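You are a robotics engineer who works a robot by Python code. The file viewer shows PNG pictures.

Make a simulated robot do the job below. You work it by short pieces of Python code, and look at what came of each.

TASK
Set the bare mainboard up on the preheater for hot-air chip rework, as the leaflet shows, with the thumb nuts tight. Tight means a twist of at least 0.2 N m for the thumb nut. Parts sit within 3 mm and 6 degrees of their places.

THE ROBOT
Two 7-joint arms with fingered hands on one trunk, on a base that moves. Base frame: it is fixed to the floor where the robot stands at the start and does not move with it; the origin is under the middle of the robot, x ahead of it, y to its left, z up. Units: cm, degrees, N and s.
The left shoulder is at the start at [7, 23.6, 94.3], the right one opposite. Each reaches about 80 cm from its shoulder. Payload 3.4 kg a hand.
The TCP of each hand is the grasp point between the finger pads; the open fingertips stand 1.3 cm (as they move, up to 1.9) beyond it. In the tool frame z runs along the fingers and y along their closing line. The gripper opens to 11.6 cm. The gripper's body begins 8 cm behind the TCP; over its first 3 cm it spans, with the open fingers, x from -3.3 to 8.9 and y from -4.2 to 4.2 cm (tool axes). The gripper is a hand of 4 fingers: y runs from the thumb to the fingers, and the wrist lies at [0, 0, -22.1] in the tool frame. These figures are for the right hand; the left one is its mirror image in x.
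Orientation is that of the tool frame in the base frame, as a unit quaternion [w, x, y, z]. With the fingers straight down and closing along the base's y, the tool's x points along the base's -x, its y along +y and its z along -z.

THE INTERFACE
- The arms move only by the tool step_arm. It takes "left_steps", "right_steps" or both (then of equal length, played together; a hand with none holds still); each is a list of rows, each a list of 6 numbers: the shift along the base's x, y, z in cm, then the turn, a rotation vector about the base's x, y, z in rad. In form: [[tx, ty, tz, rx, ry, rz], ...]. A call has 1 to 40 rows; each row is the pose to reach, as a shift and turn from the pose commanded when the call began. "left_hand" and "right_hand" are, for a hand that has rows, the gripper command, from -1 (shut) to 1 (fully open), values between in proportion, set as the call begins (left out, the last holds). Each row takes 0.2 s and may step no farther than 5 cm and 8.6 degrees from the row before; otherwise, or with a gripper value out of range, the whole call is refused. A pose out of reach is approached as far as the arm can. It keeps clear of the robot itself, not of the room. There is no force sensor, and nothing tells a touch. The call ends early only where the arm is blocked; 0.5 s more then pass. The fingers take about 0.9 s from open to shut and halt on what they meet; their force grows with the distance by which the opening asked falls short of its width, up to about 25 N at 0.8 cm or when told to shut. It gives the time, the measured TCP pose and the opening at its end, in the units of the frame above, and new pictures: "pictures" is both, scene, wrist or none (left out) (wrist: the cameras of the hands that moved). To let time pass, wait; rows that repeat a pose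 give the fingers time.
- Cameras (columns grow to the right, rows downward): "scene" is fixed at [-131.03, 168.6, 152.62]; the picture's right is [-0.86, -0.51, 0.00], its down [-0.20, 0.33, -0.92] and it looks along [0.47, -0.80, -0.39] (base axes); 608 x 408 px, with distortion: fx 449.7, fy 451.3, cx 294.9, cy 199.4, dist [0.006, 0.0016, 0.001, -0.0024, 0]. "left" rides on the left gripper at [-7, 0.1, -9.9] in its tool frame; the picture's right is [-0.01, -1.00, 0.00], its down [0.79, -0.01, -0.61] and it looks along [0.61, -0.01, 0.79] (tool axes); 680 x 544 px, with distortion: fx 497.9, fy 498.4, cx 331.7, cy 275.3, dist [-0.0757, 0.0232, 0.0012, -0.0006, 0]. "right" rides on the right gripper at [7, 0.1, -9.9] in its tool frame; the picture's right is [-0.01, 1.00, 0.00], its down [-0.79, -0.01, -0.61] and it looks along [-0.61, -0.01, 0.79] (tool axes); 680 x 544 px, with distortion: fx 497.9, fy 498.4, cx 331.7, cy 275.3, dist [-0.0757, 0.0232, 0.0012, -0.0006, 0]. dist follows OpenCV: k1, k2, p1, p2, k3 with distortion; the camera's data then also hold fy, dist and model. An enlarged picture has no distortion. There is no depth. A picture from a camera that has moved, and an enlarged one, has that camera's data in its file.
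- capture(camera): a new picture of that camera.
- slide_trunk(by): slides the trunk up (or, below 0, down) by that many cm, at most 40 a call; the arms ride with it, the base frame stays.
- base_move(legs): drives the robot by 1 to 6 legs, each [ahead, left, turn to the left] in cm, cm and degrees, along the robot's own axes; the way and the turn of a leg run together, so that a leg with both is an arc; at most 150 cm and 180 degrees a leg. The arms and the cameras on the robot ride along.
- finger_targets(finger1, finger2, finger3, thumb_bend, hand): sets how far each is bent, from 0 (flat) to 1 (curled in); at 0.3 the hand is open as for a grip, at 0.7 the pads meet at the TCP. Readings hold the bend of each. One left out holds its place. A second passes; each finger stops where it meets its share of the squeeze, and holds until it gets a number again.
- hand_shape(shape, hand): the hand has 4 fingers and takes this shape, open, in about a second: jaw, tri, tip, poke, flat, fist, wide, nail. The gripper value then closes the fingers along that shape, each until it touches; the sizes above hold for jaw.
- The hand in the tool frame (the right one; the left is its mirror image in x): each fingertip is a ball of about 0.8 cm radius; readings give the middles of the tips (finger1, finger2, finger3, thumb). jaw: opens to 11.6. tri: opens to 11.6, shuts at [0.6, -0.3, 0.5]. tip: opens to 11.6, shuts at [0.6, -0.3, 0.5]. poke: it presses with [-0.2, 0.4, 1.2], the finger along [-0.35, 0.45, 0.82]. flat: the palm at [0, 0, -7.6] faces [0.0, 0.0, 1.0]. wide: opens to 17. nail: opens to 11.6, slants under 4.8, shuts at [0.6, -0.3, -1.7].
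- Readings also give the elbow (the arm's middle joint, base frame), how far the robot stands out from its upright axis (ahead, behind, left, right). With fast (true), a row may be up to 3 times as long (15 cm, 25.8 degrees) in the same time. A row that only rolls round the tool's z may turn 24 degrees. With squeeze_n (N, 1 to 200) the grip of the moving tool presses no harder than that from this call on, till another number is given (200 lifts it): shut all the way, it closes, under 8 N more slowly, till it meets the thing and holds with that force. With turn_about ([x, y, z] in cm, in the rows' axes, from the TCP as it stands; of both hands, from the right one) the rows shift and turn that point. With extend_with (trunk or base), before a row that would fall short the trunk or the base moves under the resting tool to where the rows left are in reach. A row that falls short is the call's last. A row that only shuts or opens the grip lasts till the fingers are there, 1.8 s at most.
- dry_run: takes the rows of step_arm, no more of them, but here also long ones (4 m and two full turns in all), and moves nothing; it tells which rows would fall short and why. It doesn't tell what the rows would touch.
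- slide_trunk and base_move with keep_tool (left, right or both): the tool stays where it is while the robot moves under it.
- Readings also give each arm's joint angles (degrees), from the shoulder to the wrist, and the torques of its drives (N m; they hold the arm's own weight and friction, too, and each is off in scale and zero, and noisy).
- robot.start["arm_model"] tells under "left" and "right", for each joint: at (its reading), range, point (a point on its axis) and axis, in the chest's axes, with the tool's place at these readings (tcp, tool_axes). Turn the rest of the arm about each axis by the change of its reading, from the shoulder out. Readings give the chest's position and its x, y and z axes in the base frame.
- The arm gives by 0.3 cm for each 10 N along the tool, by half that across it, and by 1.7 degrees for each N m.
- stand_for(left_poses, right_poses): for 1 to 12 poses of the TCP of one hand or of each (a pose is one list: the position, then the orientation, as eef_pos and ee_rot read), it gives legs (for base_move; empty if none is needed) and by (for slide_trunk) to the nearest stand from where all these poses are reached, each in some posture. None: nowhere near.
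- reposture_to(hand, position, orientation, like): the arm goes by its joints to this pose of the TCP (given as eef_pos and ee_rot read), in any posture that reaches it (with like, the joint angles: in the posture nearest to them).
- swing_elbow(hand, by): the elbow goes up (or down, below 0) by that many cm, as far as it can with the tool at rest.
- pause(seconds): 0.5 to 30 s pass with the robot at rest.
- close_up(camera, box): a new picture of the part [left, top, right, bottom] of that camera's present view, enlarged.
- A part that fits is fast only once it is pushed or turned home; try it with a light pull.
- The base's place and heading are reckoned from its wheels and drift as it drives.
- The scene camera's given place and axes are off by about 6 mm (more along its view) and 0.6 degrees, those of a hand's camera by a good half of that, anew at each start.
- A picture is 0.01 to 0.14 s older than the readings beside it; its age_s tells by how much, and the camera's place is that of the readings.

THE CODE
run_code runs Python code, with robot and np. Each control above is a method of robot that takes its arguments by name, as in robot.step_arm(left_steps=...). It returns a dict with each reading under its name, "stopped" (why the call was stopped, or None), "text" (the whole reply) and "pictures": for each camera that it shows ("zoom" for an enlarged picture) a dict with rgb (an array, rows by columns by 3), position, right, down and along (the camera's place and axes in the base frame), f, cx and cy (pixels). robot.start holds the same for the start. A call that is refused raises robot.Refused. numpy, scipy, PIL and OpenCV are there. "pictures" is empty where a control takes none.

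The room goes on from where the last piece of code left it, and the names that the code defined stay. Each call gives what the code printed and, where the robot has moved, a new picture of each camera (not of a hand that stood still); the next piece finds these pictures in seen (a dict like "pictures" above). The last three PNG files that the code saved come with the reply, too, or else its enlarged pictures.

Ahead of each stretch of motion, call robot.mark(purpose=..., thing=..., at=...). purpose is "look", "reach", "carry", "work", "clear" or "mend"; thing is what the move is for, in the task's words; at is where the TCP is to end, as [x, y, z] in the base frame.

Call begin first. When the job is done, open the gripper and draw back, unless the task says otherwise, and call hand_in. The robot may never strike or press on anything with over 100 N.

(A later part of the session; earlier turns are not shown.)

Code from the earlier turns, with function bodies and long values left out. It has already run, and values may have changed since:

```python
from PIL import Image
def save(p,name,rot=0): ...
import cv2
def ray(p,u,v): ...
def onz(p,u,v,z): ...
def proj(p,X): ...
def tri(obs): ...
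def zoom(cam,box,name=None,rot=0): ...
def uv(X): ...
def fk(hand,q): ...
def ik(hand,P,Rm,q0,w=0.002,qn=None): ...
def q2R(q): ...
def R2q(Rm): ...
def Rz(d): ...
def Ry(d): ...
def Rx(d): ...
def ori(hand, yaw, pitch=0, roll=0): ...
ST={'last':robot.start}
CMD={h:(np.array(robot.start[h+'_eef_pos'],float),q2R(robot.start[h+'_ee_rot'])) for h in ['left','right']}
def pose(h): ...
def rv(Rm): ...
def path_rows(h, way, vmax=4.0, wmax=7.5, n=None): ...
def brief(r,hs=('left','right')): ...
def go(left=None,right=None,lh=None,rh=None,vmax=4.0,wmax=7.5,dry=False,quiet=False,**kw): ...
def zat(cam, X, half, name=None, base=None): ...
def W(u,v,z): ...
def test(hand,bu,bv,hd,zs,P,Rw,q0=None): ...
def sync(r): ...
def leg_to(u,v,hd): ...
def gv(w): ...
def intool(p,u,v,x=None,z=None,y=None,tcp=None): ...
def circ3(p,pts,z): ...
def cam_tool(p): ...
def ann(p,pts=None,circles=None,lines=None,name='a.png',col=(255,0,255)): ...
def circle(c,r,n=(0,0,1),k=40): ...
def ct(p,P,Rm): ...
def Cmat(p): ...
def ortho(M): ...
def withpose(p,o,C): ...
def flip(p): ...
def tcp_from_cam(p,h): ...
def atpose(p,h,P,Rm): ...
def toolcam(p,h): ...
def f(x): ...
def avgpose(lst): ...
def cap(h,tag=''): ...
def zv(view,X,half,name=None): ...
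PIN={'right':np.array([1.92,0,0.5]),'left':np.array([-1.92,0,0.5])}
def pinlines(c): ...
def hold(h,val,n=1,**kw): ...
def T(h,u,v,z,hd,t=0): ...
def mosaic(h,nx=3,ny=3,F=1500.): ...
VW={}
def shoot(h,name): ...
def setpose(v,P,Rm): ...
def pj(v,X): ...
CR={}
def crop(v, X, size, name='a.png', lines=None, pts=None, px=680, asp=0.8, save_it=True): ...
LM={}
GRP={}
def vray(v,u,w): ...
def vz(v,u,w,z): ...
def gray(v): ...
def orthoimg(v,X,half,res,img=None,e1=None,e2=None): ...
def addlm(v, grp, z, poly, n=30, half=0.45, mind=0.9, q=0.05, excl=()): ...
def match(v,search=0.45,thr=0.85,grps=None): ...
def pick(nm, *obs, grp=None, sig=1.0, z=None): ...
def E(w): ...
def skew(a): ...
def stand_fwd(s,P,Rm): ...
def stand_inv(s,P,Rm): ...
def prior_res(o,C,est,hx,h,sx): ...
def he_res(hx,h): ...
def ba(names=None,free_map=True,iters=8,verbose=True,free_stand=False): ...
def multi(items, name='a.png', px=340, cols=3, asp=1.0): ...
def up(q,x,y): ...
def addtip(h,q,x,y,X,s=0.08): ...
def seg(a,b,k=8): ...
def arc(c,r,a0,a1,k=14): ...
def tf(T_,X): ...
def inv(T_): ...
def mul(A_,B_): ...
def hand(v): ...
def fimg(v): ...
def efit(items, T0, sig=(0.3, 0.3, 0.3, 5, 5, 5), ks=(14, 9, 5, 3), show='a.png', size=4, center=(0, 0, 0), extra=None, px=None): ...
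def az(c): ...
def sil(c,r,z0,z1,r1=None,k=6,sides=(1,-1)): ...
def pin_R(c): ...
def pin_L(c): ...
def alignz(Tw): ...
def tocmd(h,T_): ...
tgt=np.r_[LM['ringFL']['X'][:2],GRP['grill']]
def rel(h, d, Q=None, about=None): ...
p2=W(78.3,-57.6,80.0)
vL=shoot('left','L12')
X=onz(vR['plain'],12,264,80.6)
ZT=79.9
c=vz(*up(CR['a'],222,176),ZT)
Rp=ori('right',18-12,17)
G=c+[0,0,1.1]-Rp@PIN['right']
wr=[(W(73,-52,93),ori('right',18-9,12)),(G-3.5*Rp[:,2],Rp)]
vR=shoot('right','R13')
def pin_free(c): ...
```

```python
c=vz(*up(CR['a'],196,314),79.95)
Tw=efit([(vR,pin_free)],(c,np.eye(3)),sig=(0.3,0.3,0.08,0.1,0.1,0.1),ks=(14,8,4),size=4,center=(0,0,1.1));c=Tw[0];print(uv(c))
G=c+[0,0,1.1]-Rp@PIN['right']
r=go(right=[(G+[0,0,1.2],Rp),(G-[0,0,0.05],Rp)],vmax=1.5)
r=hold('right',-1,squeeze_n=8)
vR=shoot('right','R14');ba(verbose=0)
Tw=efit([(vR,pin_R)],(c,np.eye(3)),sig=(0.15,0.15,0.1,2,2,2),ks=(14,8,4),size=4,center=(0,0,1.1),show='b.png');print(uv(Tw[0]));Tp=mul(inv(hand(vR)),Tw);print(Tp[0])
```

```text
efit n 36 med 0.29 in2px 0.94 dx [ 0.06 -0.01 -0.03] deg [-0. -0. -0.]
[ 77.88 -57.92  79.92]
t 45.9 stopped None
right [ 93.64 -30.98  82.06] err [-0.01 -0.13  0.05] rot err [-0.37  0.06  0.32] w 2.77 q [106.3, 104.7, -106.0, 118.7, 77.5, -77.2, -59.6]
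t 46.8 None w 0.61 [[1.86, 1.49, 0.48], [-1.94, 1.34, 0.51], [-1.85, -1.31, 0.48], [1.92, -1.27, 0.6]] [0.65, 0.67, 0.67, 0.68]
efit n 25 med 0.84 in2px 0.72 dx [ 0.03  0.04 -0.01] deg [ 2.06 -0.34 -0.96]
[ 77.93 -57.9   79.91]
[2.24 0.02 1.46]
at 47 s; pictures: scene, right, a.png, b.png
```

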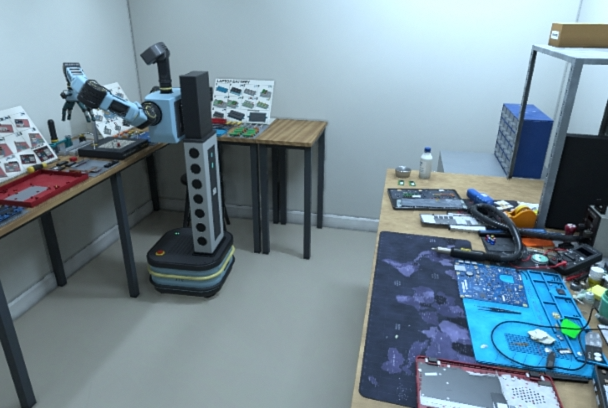

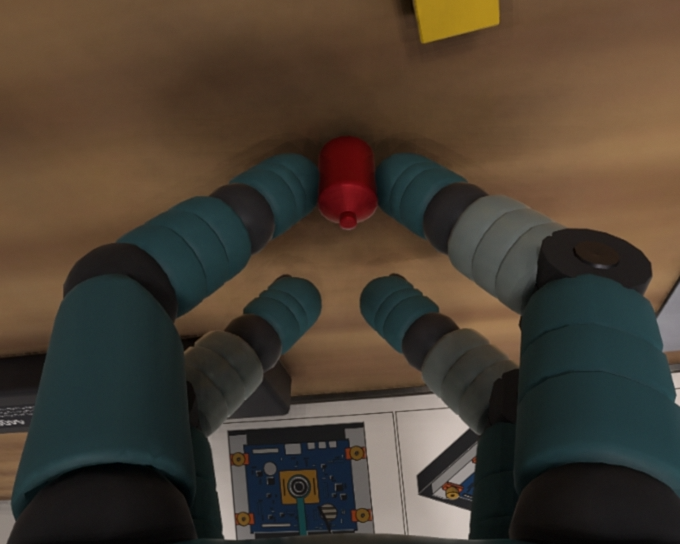

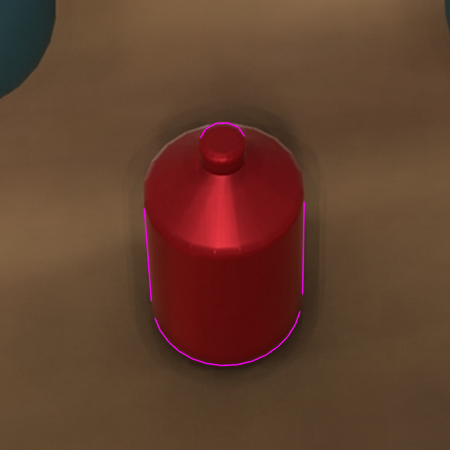

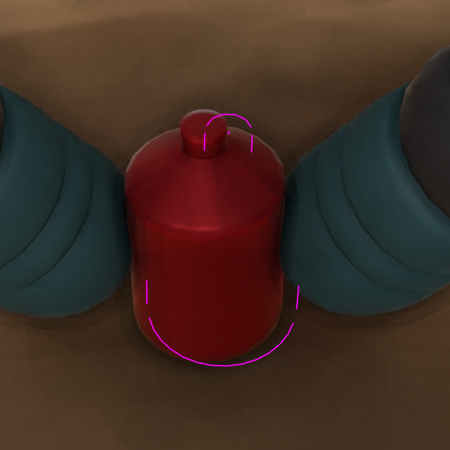

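```python
def pin_R2(c): return [arc([0,0,0.02],0.69,az(c)-70,az(c)+70),arc([0,0,2.25],0.19,az(c)+110,az(c)+250,6),arc([0,0,1.57],0.69,az(c)+100,az(c)+150,6),arc([0,0,1.57],0.69,az(c)+210,az(c)+260,6)]+sil(c,0.7,0.08,0.35,k=3)
c=vz(*up(CR['b'],206,308),79.92)
Tw=efit([(vR,pin_R2)],(c,np.eye(3)),sig=(0.1,0.1,0.05,2,2,2),ks=(10,6,4),size=4,center=(0,0,1.1),show='b.png');print(uv(Tw[0]));Tp=mul(inv(hand(vR)),Tw);print(Tp[0])
tgt=np.r_[LM['ringBR']['X'][:2],GRP['grill']]
Hh=mul((tgt+[0,0,1.3],Rz(52)),inv(Tp))
robot.mark(purpose='carry',thing='second support pin to the rear ring',at=(Hh[0]-[0,0,1.3]).round(1).tolist())
wr=[rel('right',[0,0,3]),(W(76,-45,93),ori('right',18+5,17)),(W(74,-22,95),ori('right',18+33,17)),(Hh[0]+[0,0,5.5],Hh[1]),Hh]
r=robot.dry_run(right_steps=path_rows('right',wr,3.5));print(r['text'][:100])
if 'every row' in r['text']:
    r=go(right=wr,vmax=3.5)
    vR=shoot('right','R15');vL=shoot('left','L15');print(match(vR),match(vL));ba(verbose=2)
    Tw=mul(hand(vR),Tp)
    Tw=efit([(vR,pin_R2)],Tw,sig=(0.1,0.1,0.1,3,3,3),ks=(10,6,4),size=5,center=(0,0,0.6))
    print('pin - target',uv(Tw[0]-tgt),Rz(-18)@Tw[1][:,2])
    crop(vL,Tw[0],6,'b.png',lines=[tf(Tw,c) for c in pinlines(np.zeros(3))],px=450,asp=1);
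```

```text
efit n 35 med 0.35 in2px 0.86 dx [ 0.04 -0.01  0.03] deg [-0.13 -0.06  0.01]
[ 77.96 -57.78  79.95]
[2.23 0.14 1.42]
every row is in reach
right fingertips at the last pose, as now bent (base frame): [[74.6, 12.8, 86.
t 51.6 stopped None
right [76.76 13.3  87.79] err [ 0.03 -0.19  0.01] rot err [ 0.09  0.02 -0.15] w 0.3 q [107.6, 29.2, -97.7, 120.6, 89.6, -73.4, -34.5]
3 25
R15 n 3 med 0.17 out 0 d_est [-0.05 -0.01 -0.02] [ 0.   -0.    0.01] d_cmd [-0.03 -0.15 -0.04] [ 0.02  0.01 -0.16]
L15 n 25 med 0.13 out 1 d_est [0.04 0.02 0.02] [-0.   -0.05  0.01] d_cmd [-0.11  0.08  0.17] [-0.12  0.16 -0.27]
{'right': [0.37, -0.28, -0.35, -0.09, 0.06, -0.11], 'left': [-0.18, -0.17, 0.13, 0.52, 0.12, 0.34]} {'grill': np.float64(84.467), 'board0': np.float64(81.753)}
efit n 30 med 0.73 in2px 0.70 dx [-0.04  0.09 -0.  ] deg [ 0.12 -0.31 -0.01]
pin - target [-0.1  -0.03  1.26] [-0.01 -0.    1.  ]
at 52 s; pictures: scene, right, a.png, b.png
```

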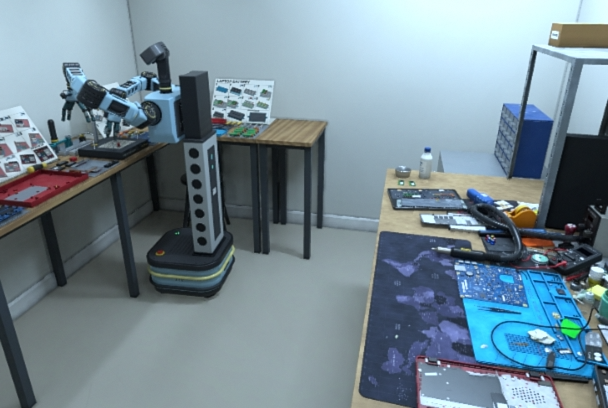

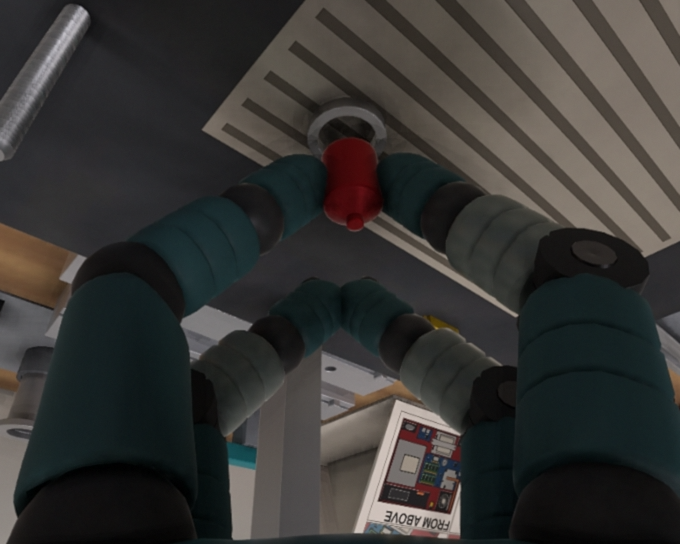

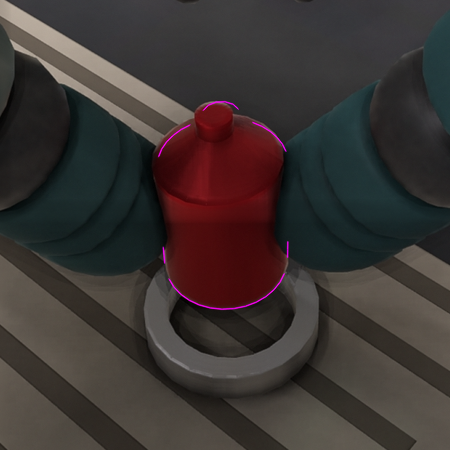

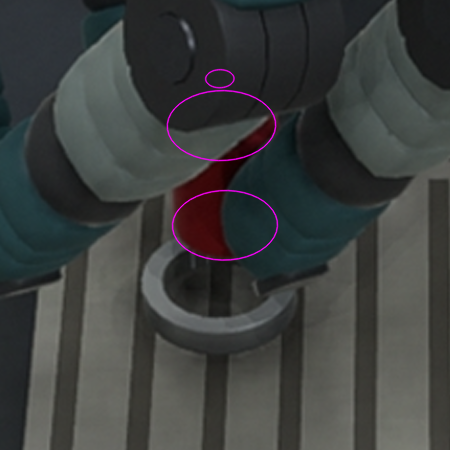

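```python
def pin_L2(c): return [arc([0,0,0.02],0.69,az(c)-85,az(c)-15,8)]+sil(c,0.7,0.1,0.7,k=6,sides=(-1,))
T0=(Tw[0],E(np.radians(3)*vR['R'][:,0]*np.array([1,1,0]))@Tw[1])
Tw=efit([(vR,pin_R2),(vL,pin_L2)],T0,sig=(0.1,0.1,0.1,5,5,5),ks=(8,5,3),size=5,center=(0,0,0.6))
print('pin - target',uv(Tw[0]-tgt),Rz(-18)@Tw[1][:,2])
d=tgt-Tw[0];Q=alignz(Tw)
r=go(right=[rel('right',[d[0],d[1],-0.4],Q,Tw[0]),rel('right',[d[0],d[1],-0.75],Q,Tw[0]),rel('right',d,Q,Tw[0])],vmax=0.4)
Tp=mul(inv(hand(vR)),Tw)
vR=shoot('right','R16');print(match(vR));ba(verbose=1)
Tw=mul(hand(vR),Tp);print('pin - target',uv(Tw[0]-tgt))
crop(vR,Tw[0]+[0,0,0.6],5,'b.png',lines=[tf(Tw,c) for c in pinlines(np.zeros(3))],px=450,asp=1);
```

```text
efit n 46 med 0.52 in2px 0.87 dx [-0.01 -0.03  0.04] deg [ 0.28  0.63 -0.44]
pin - target [-0.11 -0.06  1.3 ] [-0.03  0.03  1.  ]
t 52.6 stopped None
right [76.85 13.41 86.74] err [-0.04 -0.13  0.27] rot err [-0.33 -0.23 -0.12] w 0.3 q [105.6, 30.0, -98.3, 120.0, 89.0, -71.6, -35.6]
4
R16 n 4 med 0.09 out 0 d_est [-0.    0.02  0.  ] [ 0.   -0.    0.02] d_cmd [-0.02 -0.1   0.13] [-0.29 -0.27 -0.11]
{'right': [0.36, -0.28, -0.35, -0.07, 0.07, -0.11], 'left': [-0.18, -0.16, 0.13, 0.53, 0.12, 0.35]} {'grill': np.float64(84.463), 'board0': np.float64(81.75)}
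pin - target [0.04 0.03 0.17]
at 53 s; pictures: scene, right, a.png, b.png
```

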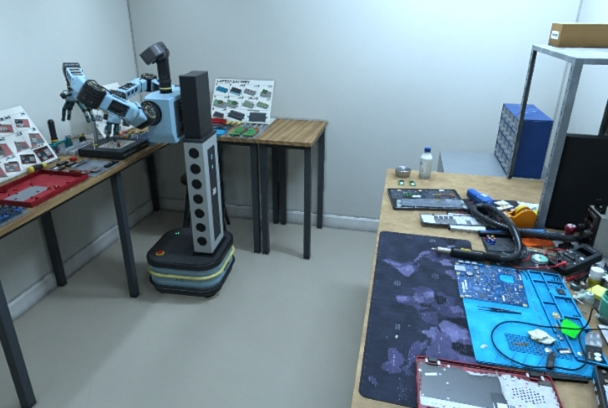

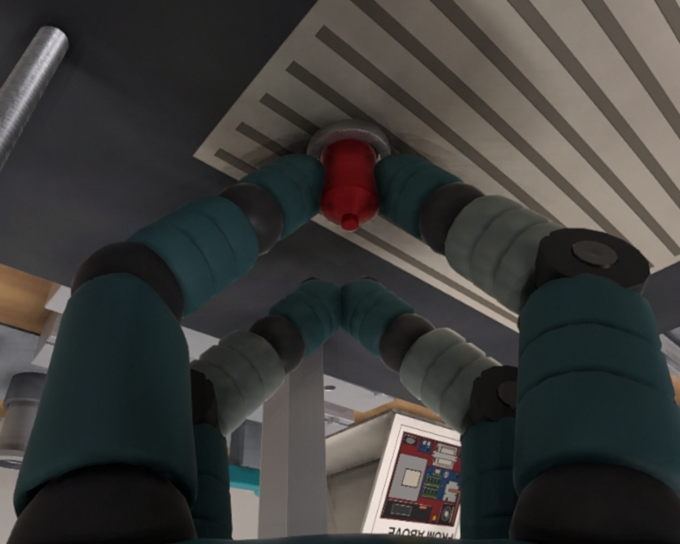

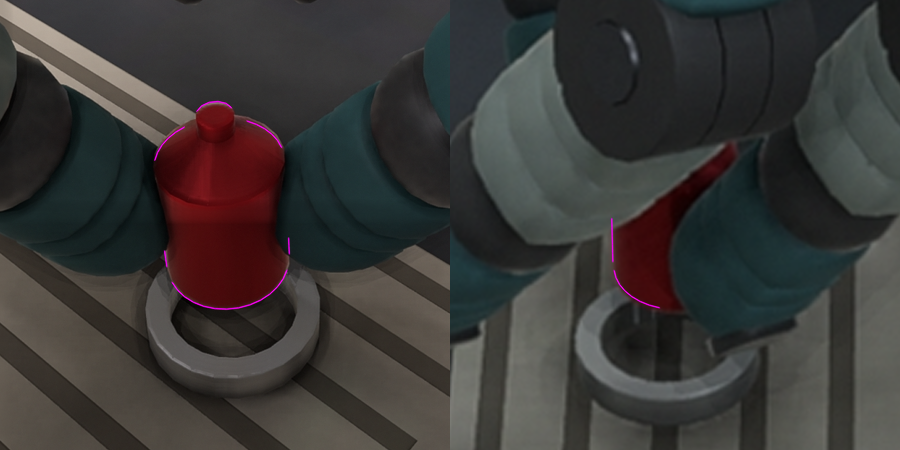

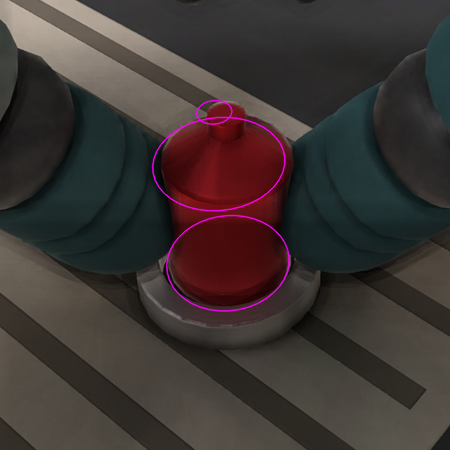

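```python
vL=shoot('left','L16');print(match(vL));ba(verbose=1)
ringl=[circle(tgt+[0,0,0.4],0.765),circle(tgt+[0,0,0.4],1.05)]
multi([(vR,tgt+[0,0,0.6],3.5),(vL,tgt+[0,0,0.5],3.5),(vR,tgt+[0,0,0.6],3.5,ringl+pinlines(tgt)),(vL,tgt+[0,0,0.5],3.5,ringl+pinlines(tgt))],'a.png',cols=2,px=400)
print(ST['last']['right_fingertips'],ST['last']['right_joint torques'])
```

```text
26
L16 n 26 med 0.14 out 0 d_est [0.03 0.01 0.01] [-0.01 -0.06  0.  ] d_cmd [-0.13  0.07  0.17] [-0.12  0.15 -0.27]
{'right': [0.37, -0.27, -0.35, -0.06, 0.07, -0.1], 'left': [-0.19, -0.16, 0.13, 0.56, 0.14, 0.34]} {'grill': np.float64(84.465), 'board0': np.float64(81.757)}
[[1.86, 1.4, 0.52], [-1.88, 0.67, 0.34], [-1.93, -0.64, 0.41], [1.85, -1.02, 0.53]] [10.23, -1.04, 4.84, -0.64, -0.09, 0.15, 0.01]
at 53 s; pictures: a.png
```

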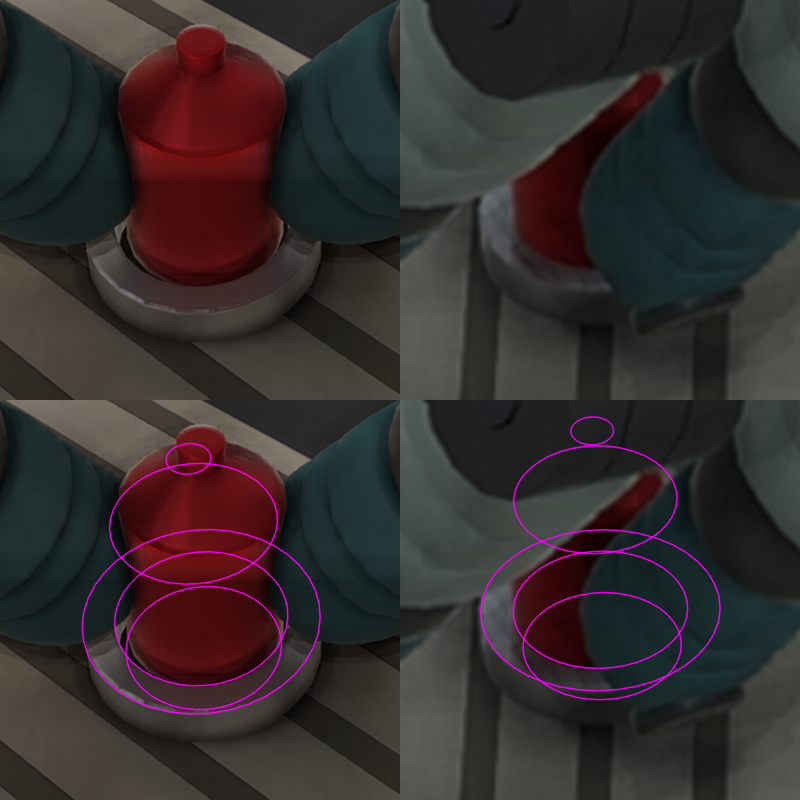

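```python
robot.mark(purpose='clear',thing='second support pin',at=(CMD['right'][0]+[0,0,6]).round(1).tolist())
r=hold('right',gv(2.6),n=2)
r=go(right=[rel('right',[0,0,4.5])],vmax=2.5,quiet=True)
robot.mark(purpose='reach',thing='rail',at=W(92,-3,82).round(1).tolist())
wr=[(W(74,-20,98),ori('right',18+60,10)),(W(71,-35,101),ori('right',18+90,0))]
wl=[(W(82,11,104),ori('left',18-90,-3)),(W(92.5,4,100),ori('left',18-90,0))]
r=robot.dry_run(right_steps=path_rows('right',wr,n=10),left_steps=path_rows('left',wl,n=10));print(r['text'][:100])
if 'every row' in r['text']:
    r=go(left=wl,right=wr,rh=1)
    vR=shoot('right','R17');vL=shoot('left','L17');print(match(vR),match(vL));ba(verbose=2)
    crop(vL,W(94,-5,82),30,'a.png',px=900);crop(vR,W(72,-9,84.5),26,'b.png')
```

```text
t 54.5 None w 2.7 [[1.95, 2.11, 0.46], [-1.85, 2.13, 0.53], [-1.88, -2.15, 0.54], [1.84, -2.4, 0.5]] [0.61, 0.61, 0.61, 0.6]
every row is in reach
left fingertips at the last pose, as now bent (base frame): [[79.7, 32.2, 99.5
t 58.6 stopped None
left [86.54 32.44 99.91] err [-0.2   0.05 -0.09] rot err [-0.21  0.29 -0.02] w 11.58 q [124.4, 18.4, -116.7, 60.9, -55.0, 94.4, 32.8]
right [ 78.44 -11.63 101.2 ] err [ 0.1  -0.28  0.2 ] rot err [ 0.19 -0.13 -0.02] w 11.57 q [117.8, 68.6, -79.5, 126.0, 121.1, -111.9, -112.3]
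30 2
R17 n 30 med 0.13 out 0 d_est [ 0.06 -0.01 -0.04] [ 0.01 -0.01  0.  ] d_cmd [ 0.07 -0.21  0.07] [ 0.15 -0.14  0.1 ]
L17 n 2 med 0.09 out 0 d_est [-0.04  0.01 -0.01] [ 0.04  0.03 -0.06] d_cmd [-0.26  0.05 -0.11] [-0.12  0.31 -0.12]
{'right': [0.39, -0.26, -0.37, -0.02, 0.07, -0.05], 'left': [-0.19, -0.17, 0.12, 0.54, 0.14, 0.43]} {'grill': np.float64(84.477), 'board0': np.float64(81.77)}
at 59 s; pictures: scene, right, left, a.png, b.png
```

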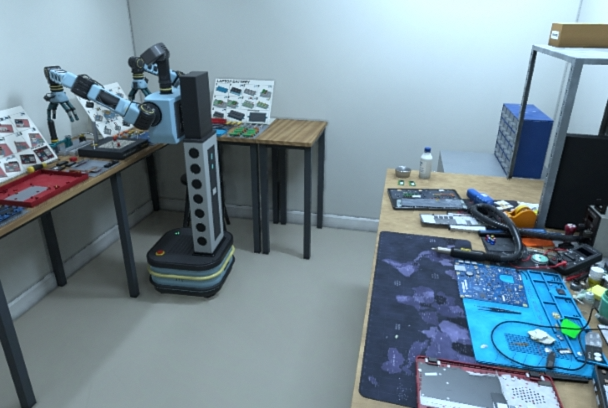

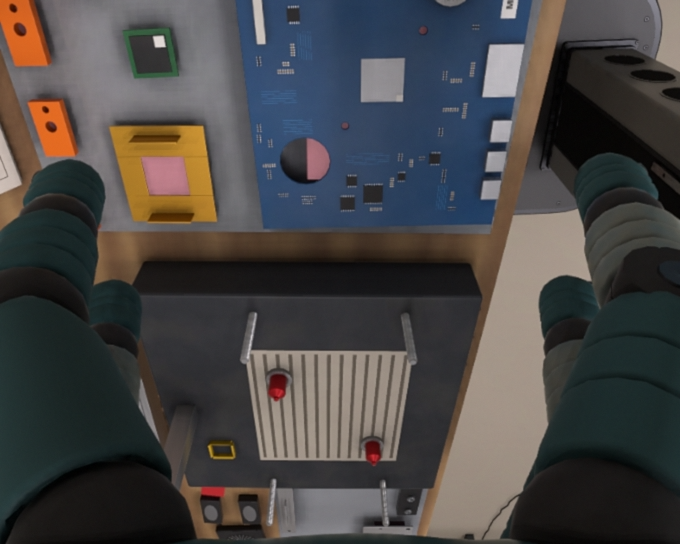

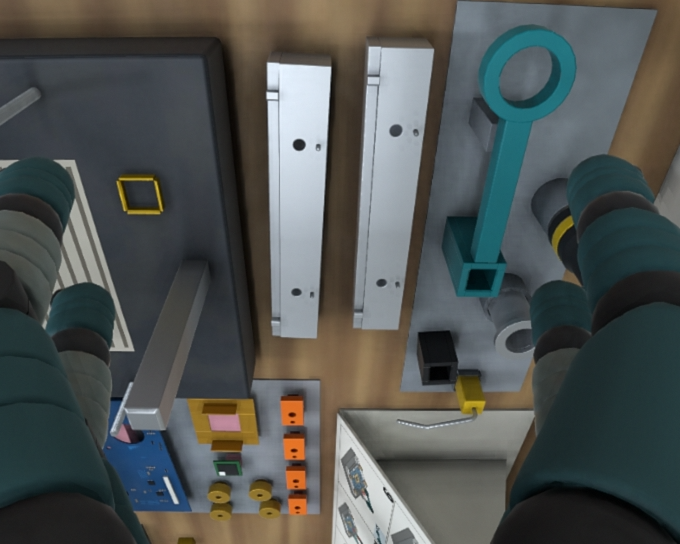

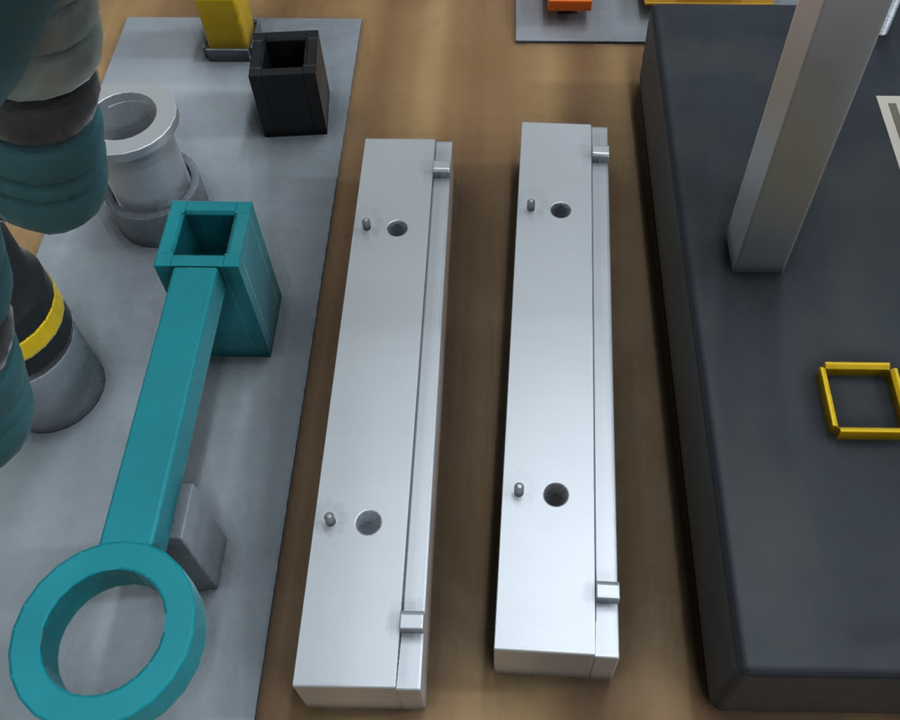

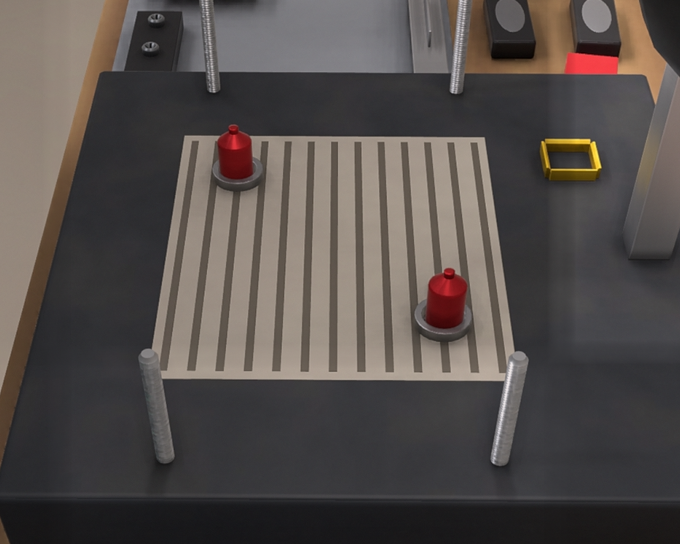

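```python
S_={'FL':W(66.5,4,89.05),'BL':W(77.4,3.9,89.05),'FR':W(66.4,-18.6,89.05),'BR':W(77.3,-18.7,89.05)}
v16=VW['L16'];v17=VW['R17']
multi([(v17,S_[k],2.0) for k in S_]+[(v16,S_[k],2.0) for k in S_]+[(v17,S_[k]-[0,0,4.55],2.0) for k in S_]+[(v16,S_[k]-[0,0,4.55],2.0) for k in S_],'a.png',px=240,cols=4);
A=CR['a']
q=crop(vL,W(94,-5,82),30,None,px=900)
for n,x,y in [('r1 BL',495,650),('r1 FL ledge',618,657),('r1 step',596,653),('r1 BR',523,122),('r1 FR',607,127),('r1 hole L',556,494),('r1 hole R',560,209),('r2 BL',293,686),('r2 FL',426,690),('r2 BR',365,139),('r2 FR',452,142),('r2 hole L',369,522),('r2 hole R',397,228)]:
    print(n,uv(vz(*up(q,x,y),82.25)))
for n,x,y,z in [('r1 bottom BL',495,671,79.95),('r1 bottom FL',613,678,79.95),('r2 bottom',303,707,79.95),('r2 bottom',421,710,79.95),('pre BL',741,668,84.47),('pre bottom',708,700,79.95),('sleeve',271,356,80.1),('sleeve',282,295,80.1),('sleeve top',238,267,85.3),('beam',168,545,85.1),('support',217,589,80.1),('post',732,272,84.47),('post',783,272,84.47),('post',726,237,84.47)]:
    print(n,uv(vz(*up(q,x,y),z)))
```

```text
r1 BL [92.49  4.26 82.25]
r1 FL ledge [89.16  4.44 82.25]
r1 step [89.75  4.34 82.25]
r1 BR [ 91.35 -15.8   82.25]
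r1 FR [ 88.02 -15.51  82.25]
r1 hole L [90.65 -0.19 82.25]
r1 hole R [ 90.06 -11.28  82.25]
r2 BL [97.88  5.17 82.25]
r2 FL [94.33  5.27 82.25]
r2 BR [ 97.6  -14.88  82.25]
r2 FR [ 94.17 -14.71  82.25]
r2 hole L [96.21  0.67 82.25]
r2 hole R [ 96.06 -10.4   82.25]
r1 bottom BL [92.49  4.25 79.95]
r1 bottom FL [89.07  4.44 79.95]
r2 bottom [97.97  5.21 79.95]
r2 bottom [94.6   5.29 79.95]
pre BL [86.41  5.25 84.47]
pre bottom [86.4   5.03 79.95]
sleeve [100.49  -6.27  80.1 ]
sleeve [100.46  -8.91  80.1 ]
sleeve top [100.58  -6.42  85.3 ]
beam [101.01   2.39  85.1 ]
support [100.97   1.94  80.1 ]
post [84.8  -6.8  84.47]
post [83.15 -6.79 84.47]
post [84.78 -8.23 84.47]
at 59 s; pictures: a.png
```

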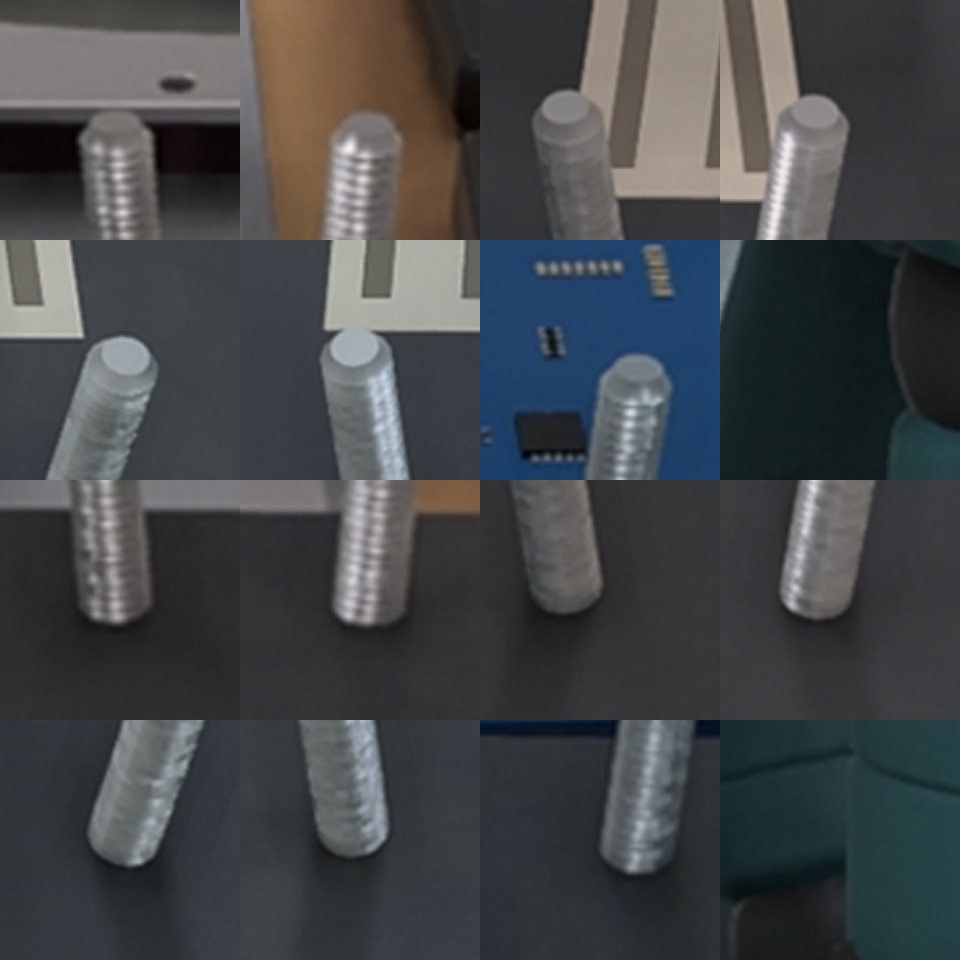

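```python
pick('studFL',(A,116,124),(A,126,356));pick('studBL',(A,365,127),(A,355,347));pick('studFR',(A,568,106),(A,637,369))
pick('studBR',(A,816,112),z=LM['studFR']['X'][2])
for k in ['FL','BL','FR','BR']: LM['stud'+k]['grp']='studtop'
GRP['studtop']=89.05
ba(verbose=0)
for k in ['FL','BL','FR','BR']: print(k,uv(LM['stud'+k]['X']))
print(GRP)
def toolortho(v,x0,name,tips=None):
    # orthophoto of the tool plane x=x0: columns y, rows z; 1 cm grid
    res=0.02;X=v['P']+v['R']@np.array([x0,4,-3.5])
    im,e1,e2,n=orthoimg(v,X,5.5,res,img=v['rgb'],e1=v['R'][:,1],e2=v['R'][:,2]);im=np.clip(im.astype(float)*1.6,0,255).astype(np.uint8)
    for y in range(-1,10):
        c=int(round(n+(y-4)/res));im[::3,c]=(255,255,0);cv2.putText(im,str(y),(c+2,12),0,0.4,(255,255,0))
    for z in range(-8,2):
        c=int(round(n+(z+3.5)/res));im[c,::3]=(255,255,0);cv2.putText(im,str(z),(2,c-2),0,0.4,(255,255,0))
    return im
Image.fromarray(np.hstack([toolortho(VW['R13'],1.9,''),toolortho(VW['R17'],1.9,'')])).save('a.png')
Image.fromarray(np.hstack([toolortho(VW['R9'],1.9,''),toolortho(VW['R13'],3.0,'')])).save('b.png')
crop(VW['L10'],VW['R10']['P']-2*VW['R10']['R'][:,2],16,'c.png');
```

```text
FL [66.46  3.97 89.05]
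BL [77.44  3.77 89.05]
FR [ 66.12 -18.44  89.05]
BR [ 77.11 -18.61  89.05]
{'grill': np.float64(84.47967657622794), 'board0': np.float64(81.77164876452134), 'studtop': np.float64(89.05206314097096)}
at 59 s; pictures: a.png, b.png, c.png
```

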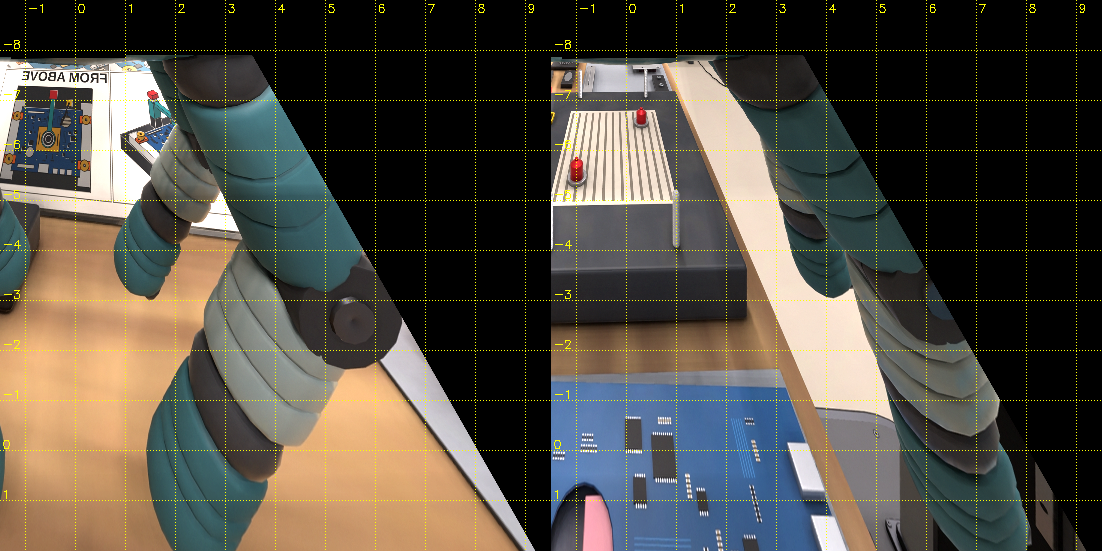

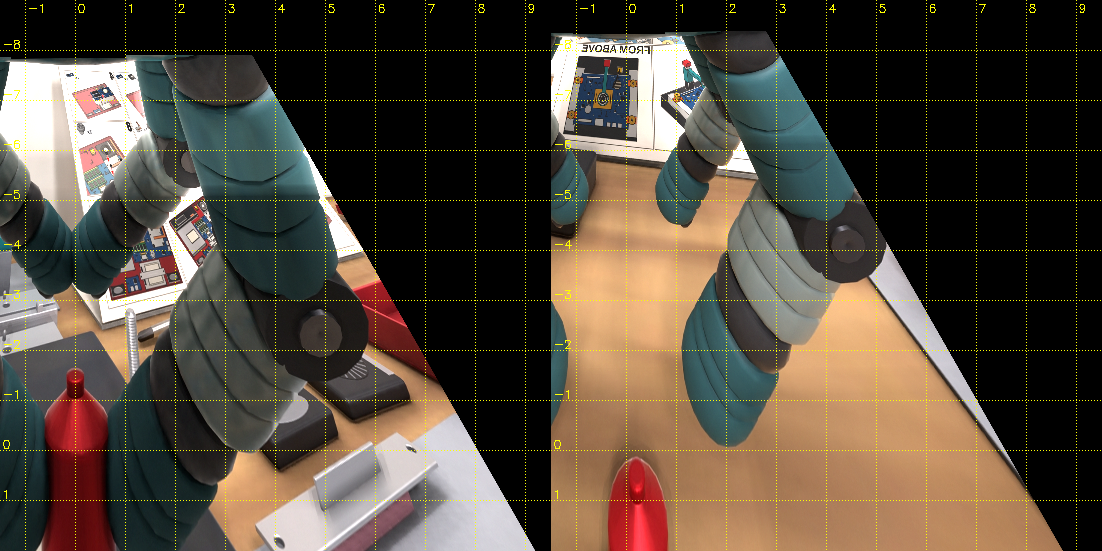

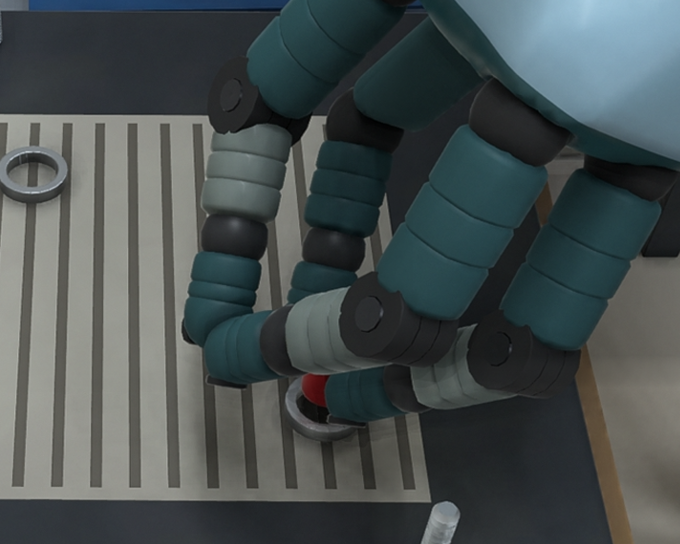

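```python
q=crop(vL,W(94,-5,82),30,None,px=900)
Pp={n:vz(*up(q,x,y),z) for n,x,y,z in [('r1BL',495,650,82.42),('r1FL',618,657,82.26),('r1step',596,653,82.42),('r1BR',523,122,82.42),('r1FR',607,127,82.26),('r1hL',556,494,82.42),('r1hR',560,209,82.42),('r1pin',519,494,82.42),('r1stop',607,584,82.6),('r1stop2',607,592,82.6),('r2BL',293,686,82.42),('r2FL',426,690,82.26),('r2BR',365,139,82.42),('r2FR',452,142,82.26),('r2hL',369,522,82.42),('r2hR',397,228,82.42)]}
def railframe(a,b):
    # a: hole at +x, b: hole at -x ; +y toward the ledge ; origin on top between the holes
    x=a-b;x[2]=0;x/=np.linalg.norm(x);return ((a+b)/2,np.c_[x,np.cross([0,0,1],x),[0,0,1]])
TR1=railframe(Pp['r1hL'],Pp['r1hR']);TR2=railframe(Pp['r2hL'],Pp['r2hR'])
for n,X in Pp.items(): print(n,tf(inv(TR1 if n[1]=='1' else TR2),X)[0],uv(X))
def head(Rm): return np.degrees(np.arctan2(Rm[1,0],Rm[0,0]))
print(head(TR1[1])-18,head(TR2[1])-18)
# hand over the rear rail
Rg=E(np.radians(5)*TR2[1][:,0]*-1)@ori('left',head(TR2[1])-180,0)
print('lean',Rz(-18)@-Rg[:,2])
gc=tf(TR2,[1.7,0.08,-0.55])[0];G=gc-Rg@np.array([0,0,0.5]);print(uv(G))
robot.mark(purpose='reach',thing='rear rail',at=G.round(1).tolist())
r=go(left=[(G+[0,0,10]+W(-1,2,0),Rg),(G+[0,0,5],Rg)],lh=gv(3.9),vmax=2.5)
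vL=shoot('left','L18');print(match(vL),vL['tips']);ba(verbose=1)
```

```text
r1BL [10.03 -1.59  0.  ] [92.49  4.3  82.42]
r1FL [10.    1.74 -0.16] [89.16  4.44 82.26]
r1step [9.97 1.14 0.  ] [89.76  4.38 82.42]
r1BR [-9.93 -1.52  0.  ] [ 91.36 -15.63  82.42]
r1FR [-9.98  1.83 -0.16] [ 88.02 -15.5   82.26]
r1hL [ 5.52 -0.    0.  ] [90.66 -0.12 82.42]
r1hR [-5.52  0.    0.  ] [ 90.08 -11.15  82.42]
r1pin [ 5.58 -1.1   0.  ] [91.77 -0.12 82.42]
r1stop [8.16 1.45 0.18] [89.35  2.6  82.6 ]
r1stop2 [8.38 1.45 0.18] [89.37  2.82 82.6 ]
r2BL [ 9.99 -1.6   0.  ] [97.84  5.21 82.42]
r2FL [10.01  1.92 -0.16] [94.32  5.27 82.26]
r2BR [-9.93 -1.59  0.  ] [ 97.57 -14.72  82.42]
r2FR [-9.96  1.82 -0.16] [ 94.17 -14.7   82.26]
r2hL [5.5 0.  0. ] [96.18  0.74 82.42]
r2hR [-5.5  0.   0. ] [ 96.04 -10.26  82.42]
86.96731259964065 89.26278079875684
lean [-0.09  0.    1.  ]
[96.01 -3.06 82.37]
t 60.4 stopped None
left [92.18 26.69 87.36] err [-0.08 -0.07 -0.01] rot err [ 0.13  0.19 -0.33] w 3.6 q [112.2, 9.0, -120.0, 60.7, -61.0, 75.9, 39.4]
0 [[-1.96  2.33  0.45]
 [ 1.89  2.26  0.42]
 [ 1.86 -2.35  0.41]
 [-1.88 -2.51  0.43]]
L18 n 0 med 0.00 out 0 d_est [0. 0. 0.] [-0.  0.  0.] d_cmd [-0.11 -0.01  0.01] [ 0.16  0.15 -0.33]
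{'right': [0.39, -0.26, -0.38, -0.03, 0.06, -0.05], 'left': [-0.18, -0.18, 0.13, 0.53, 0.14, 0.43]} {'grill': np.float64(84.48), 'board0': np.float64(81.772), 'studtop': np.float64(89.052)}
at 60 s; pictures: scene, left, 291_zoom.png, 292_zoom.png, 293_zoom.png
```

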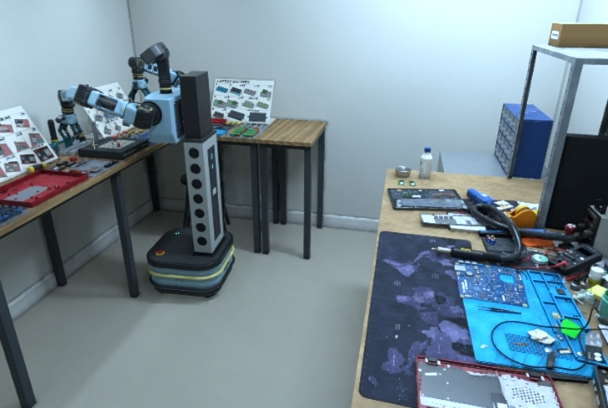

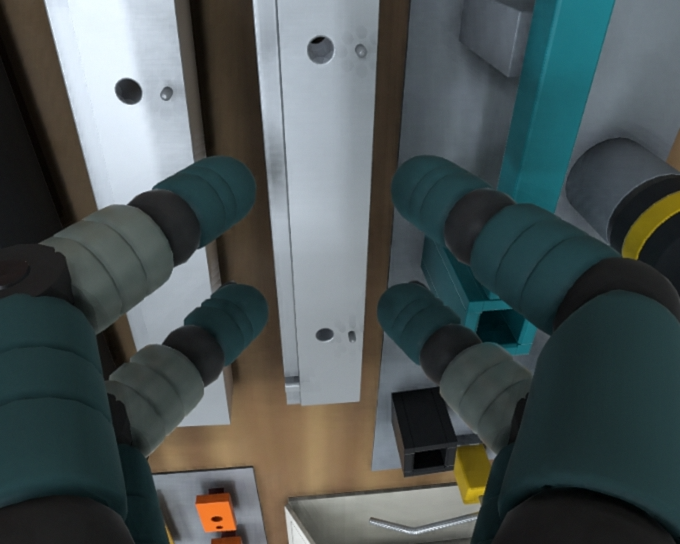

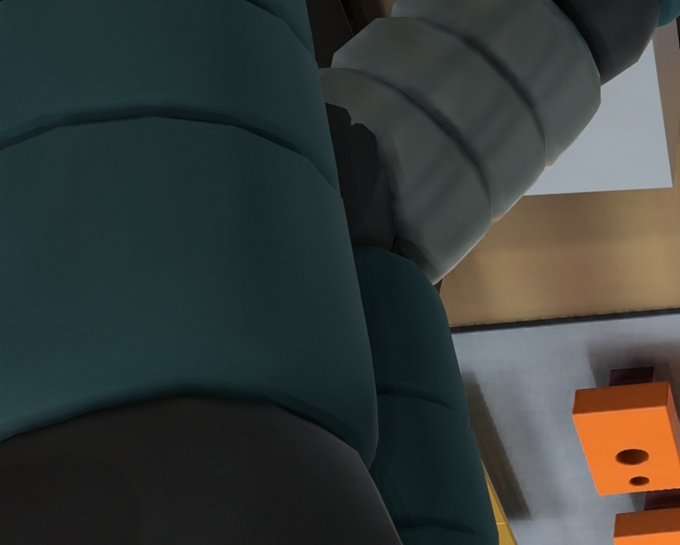

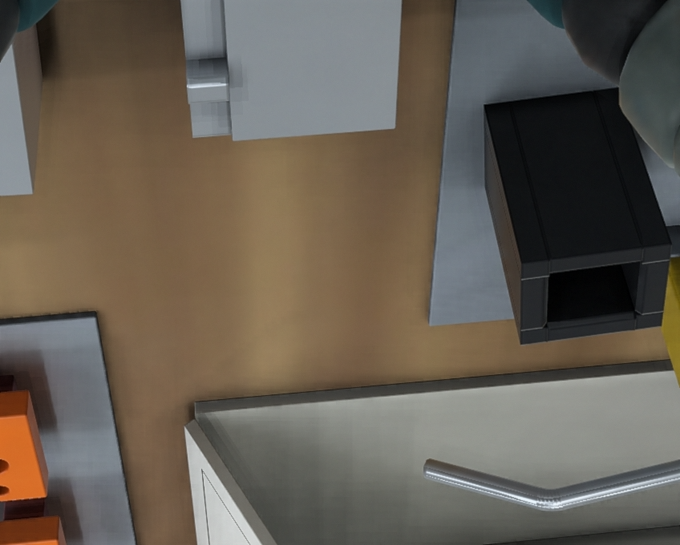

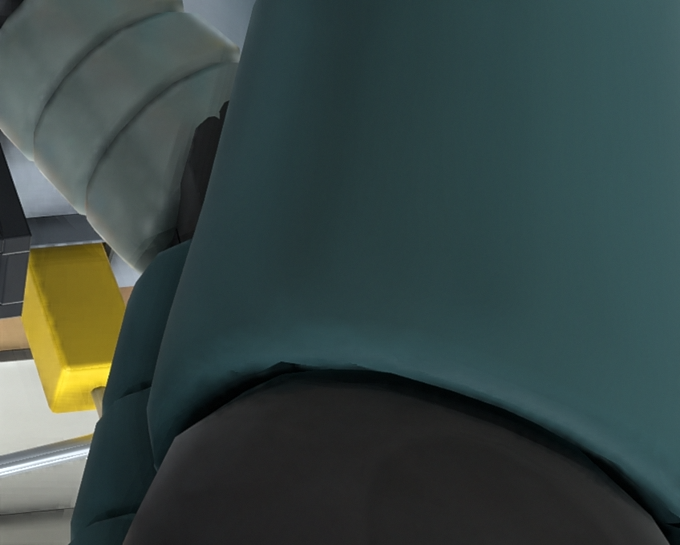

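```python
r=robot.dry_run(left_steps=[[0]*6]);k=[k for k in r if 'fingertips' in k][0];t=np.array(r[k]);print(r[k],np.linalg.norm(t[0]-t[3]),np.linalg.norm(t[1]-t[2]),ST['last']['left_bend'])
HL=10.0
def rail_curves(ends=(1,-1),holes=(1,-1),xr=(-9.7,9.7),back=True,ledge=True):
    cs=[]
    if back: cs.append(seg([xr[0],-1.6,0],[xr[1],-1.6,0],24))
    if ledge: cs.append(seg([max(xr[0],-7.5),1.8,-0.16],[min(xr[1],7.5),1.8,-0.16],20))
    for s in ends: cs.append(seg([s*HL,-1.4,0],[s*HL,1.0,0],6))
    for s in holes: cs.append(circle([s*5.5,0,0],0.37,k=14))
    return cs
v17L=VW['L17']
T2a=efit([(v17L,rail_curves())],TR2,sig=(.2,.2,.1,.01,.01,1),ks=(6,4,3),show=None)
T1a=efit([(v17L,rail_curves())],TR1,sig=(.2,.2,.1,.01,.01,1),ks=(6,4,3),show=None)
T2b=efit([(vL,rail_curves(ends=(-1,),xr=(-9.7,6.5)))],T2a,sig=(.2,.2,.1,.01,.01,1),ks=(16,8,4,3),size=20,px=700,center=(1,0,0))
print(uv(T1a[0]),uv(T2a[0]),uv(T2b[0]),head(T2b[1])-18)
tl=vL['P']+np.array([[x,y,0.5] for x in (-1.9,1.9) for y in (-2.4,2.4)])@vL['R'].T
multi([(vL,t,2.6,[circle(t,0.78,t-vL['position'])]) for t in tl],'b.png',cols=4,px=250);
```

```text
[[89.3, 27.9, 86.7], [90.5, 24.3, 86.7], [95.0, 25.7, 87.2], [94.0, 29.4, 87.2]] 4.9588305072869785 4.739198244429114 [0.6, 0.6, 0.6, 0.57]
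efit n 86 med 0.15 in2px 1.00 dx [ 0.03 -0.03 -0.06] deg [-0.   -0.   -0.12]
efit n 86 med 0.23 in2px 1.00 dx [ 0.   -0.02 -0.07] deg [ 0.    0.   -0.15]
efit n 79 med 0.14 in2px 0.96 dx [0.12 0.11 0.02] deg [0.   0.   0.02]
[90.37 -5.66 82.35] [96.13 -4.8  82.36] [96.28 -4.74 82.38] 89.16257442696224
at 60 s; pictures: scene, a.png, b.png
```

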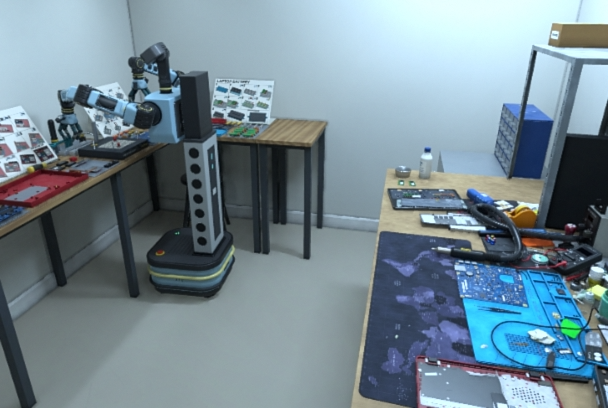

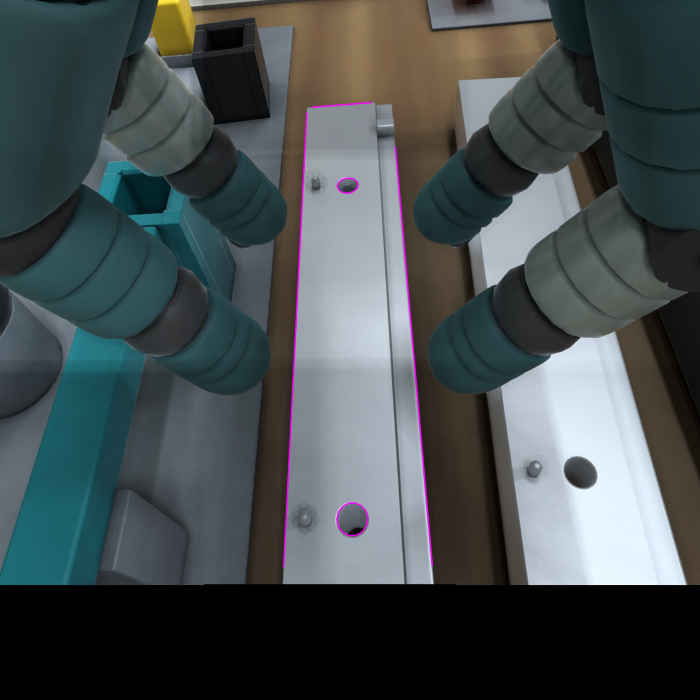

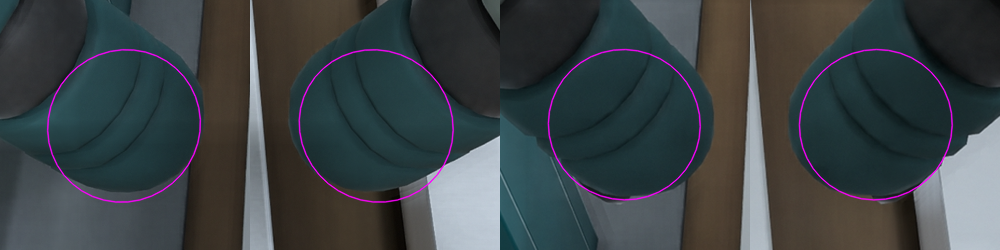

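```python
def goto_rel(h,v,Tdes):
    # command that should bring the hand from its seen pose in view v to Tdes
    return rel(h,Tdes[0]-v['P'],Tdes[1]@v['R'].T)
def mini(v): crop(v,(1080,700),1500,'z.png',px=120)
Rg=E(np.radians(5)*T2b[1][:,0]*-1)@ori('left',head(T2b[1])-180,0)
gc=tf(T2b,[1.7,0.1,-0.62])[0];G=gc-Rg@np.array([0,0,0.5])
r=go(left=[goto_rel('left',vL,(G+[0,0,1.9],Rg))],lh=gv(4.1),vmax=1.0)
print(r['left_fingertips'],r['left_bend'])
vL=shoot('left','L19');ba(verbose=1)
T2b=efit([(vL,rail_curves(ends=(-1,),xr=(-9.7,6.0)))],T2b,sig=(.2,.2,.1,.01,.01,1),ks=(16,8,4,3),size=20,px=700,center=(1,0,0))
print(tf(mul(inv(T2b),hand(vL)),vL['tips']))
```

```text
t 61.8 stopped None
left [92.42 26.91 84.18] err [-0.08  0.08  0.04] rot err [-0.11  0.02  0.08] w 3.94 q [108.8, 8.6, -120.9, 60.2, -62.3, 72.7, 39.8]
[[-1.91, 2.82, 0.53], [1.85, 2.75, 0.5], [1.89, -2.9, 0.49], [-1.91, -2.89, 0.52]] [0.56, 0.56, 0.56, 0.56]
L19 n 0 med 0.00 out 0 d_est [0. 0. 0.] [-0.  0.  0.] d_cmd [-0.05  0.02  0.02] [-0.12  0.08 -0.  ]
{'right': [0.39, -0.26, -0.38, -0.03, 0.06, -0.05], 'left': [-0.18, -0.18, 0.13, 0.53, 0.14, 0.43]} {'grill': np.float64(84.48), 'board0': np.float64(81.772), 'studtop': np.float64(89.052)}
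efit n 76 med 0.16 in2px 0.99 dx [-0.06 -0.01  0.02] deg [0.   0.   0.04]
[[ 3.59  2.78  0.99]
 [-0.17  2.7   1.04]
 [-0.18 -2.93  1.54]
 [ 3.62 -2.9   1.49]]
at 62 s; pictures: scene, left, a.png
```

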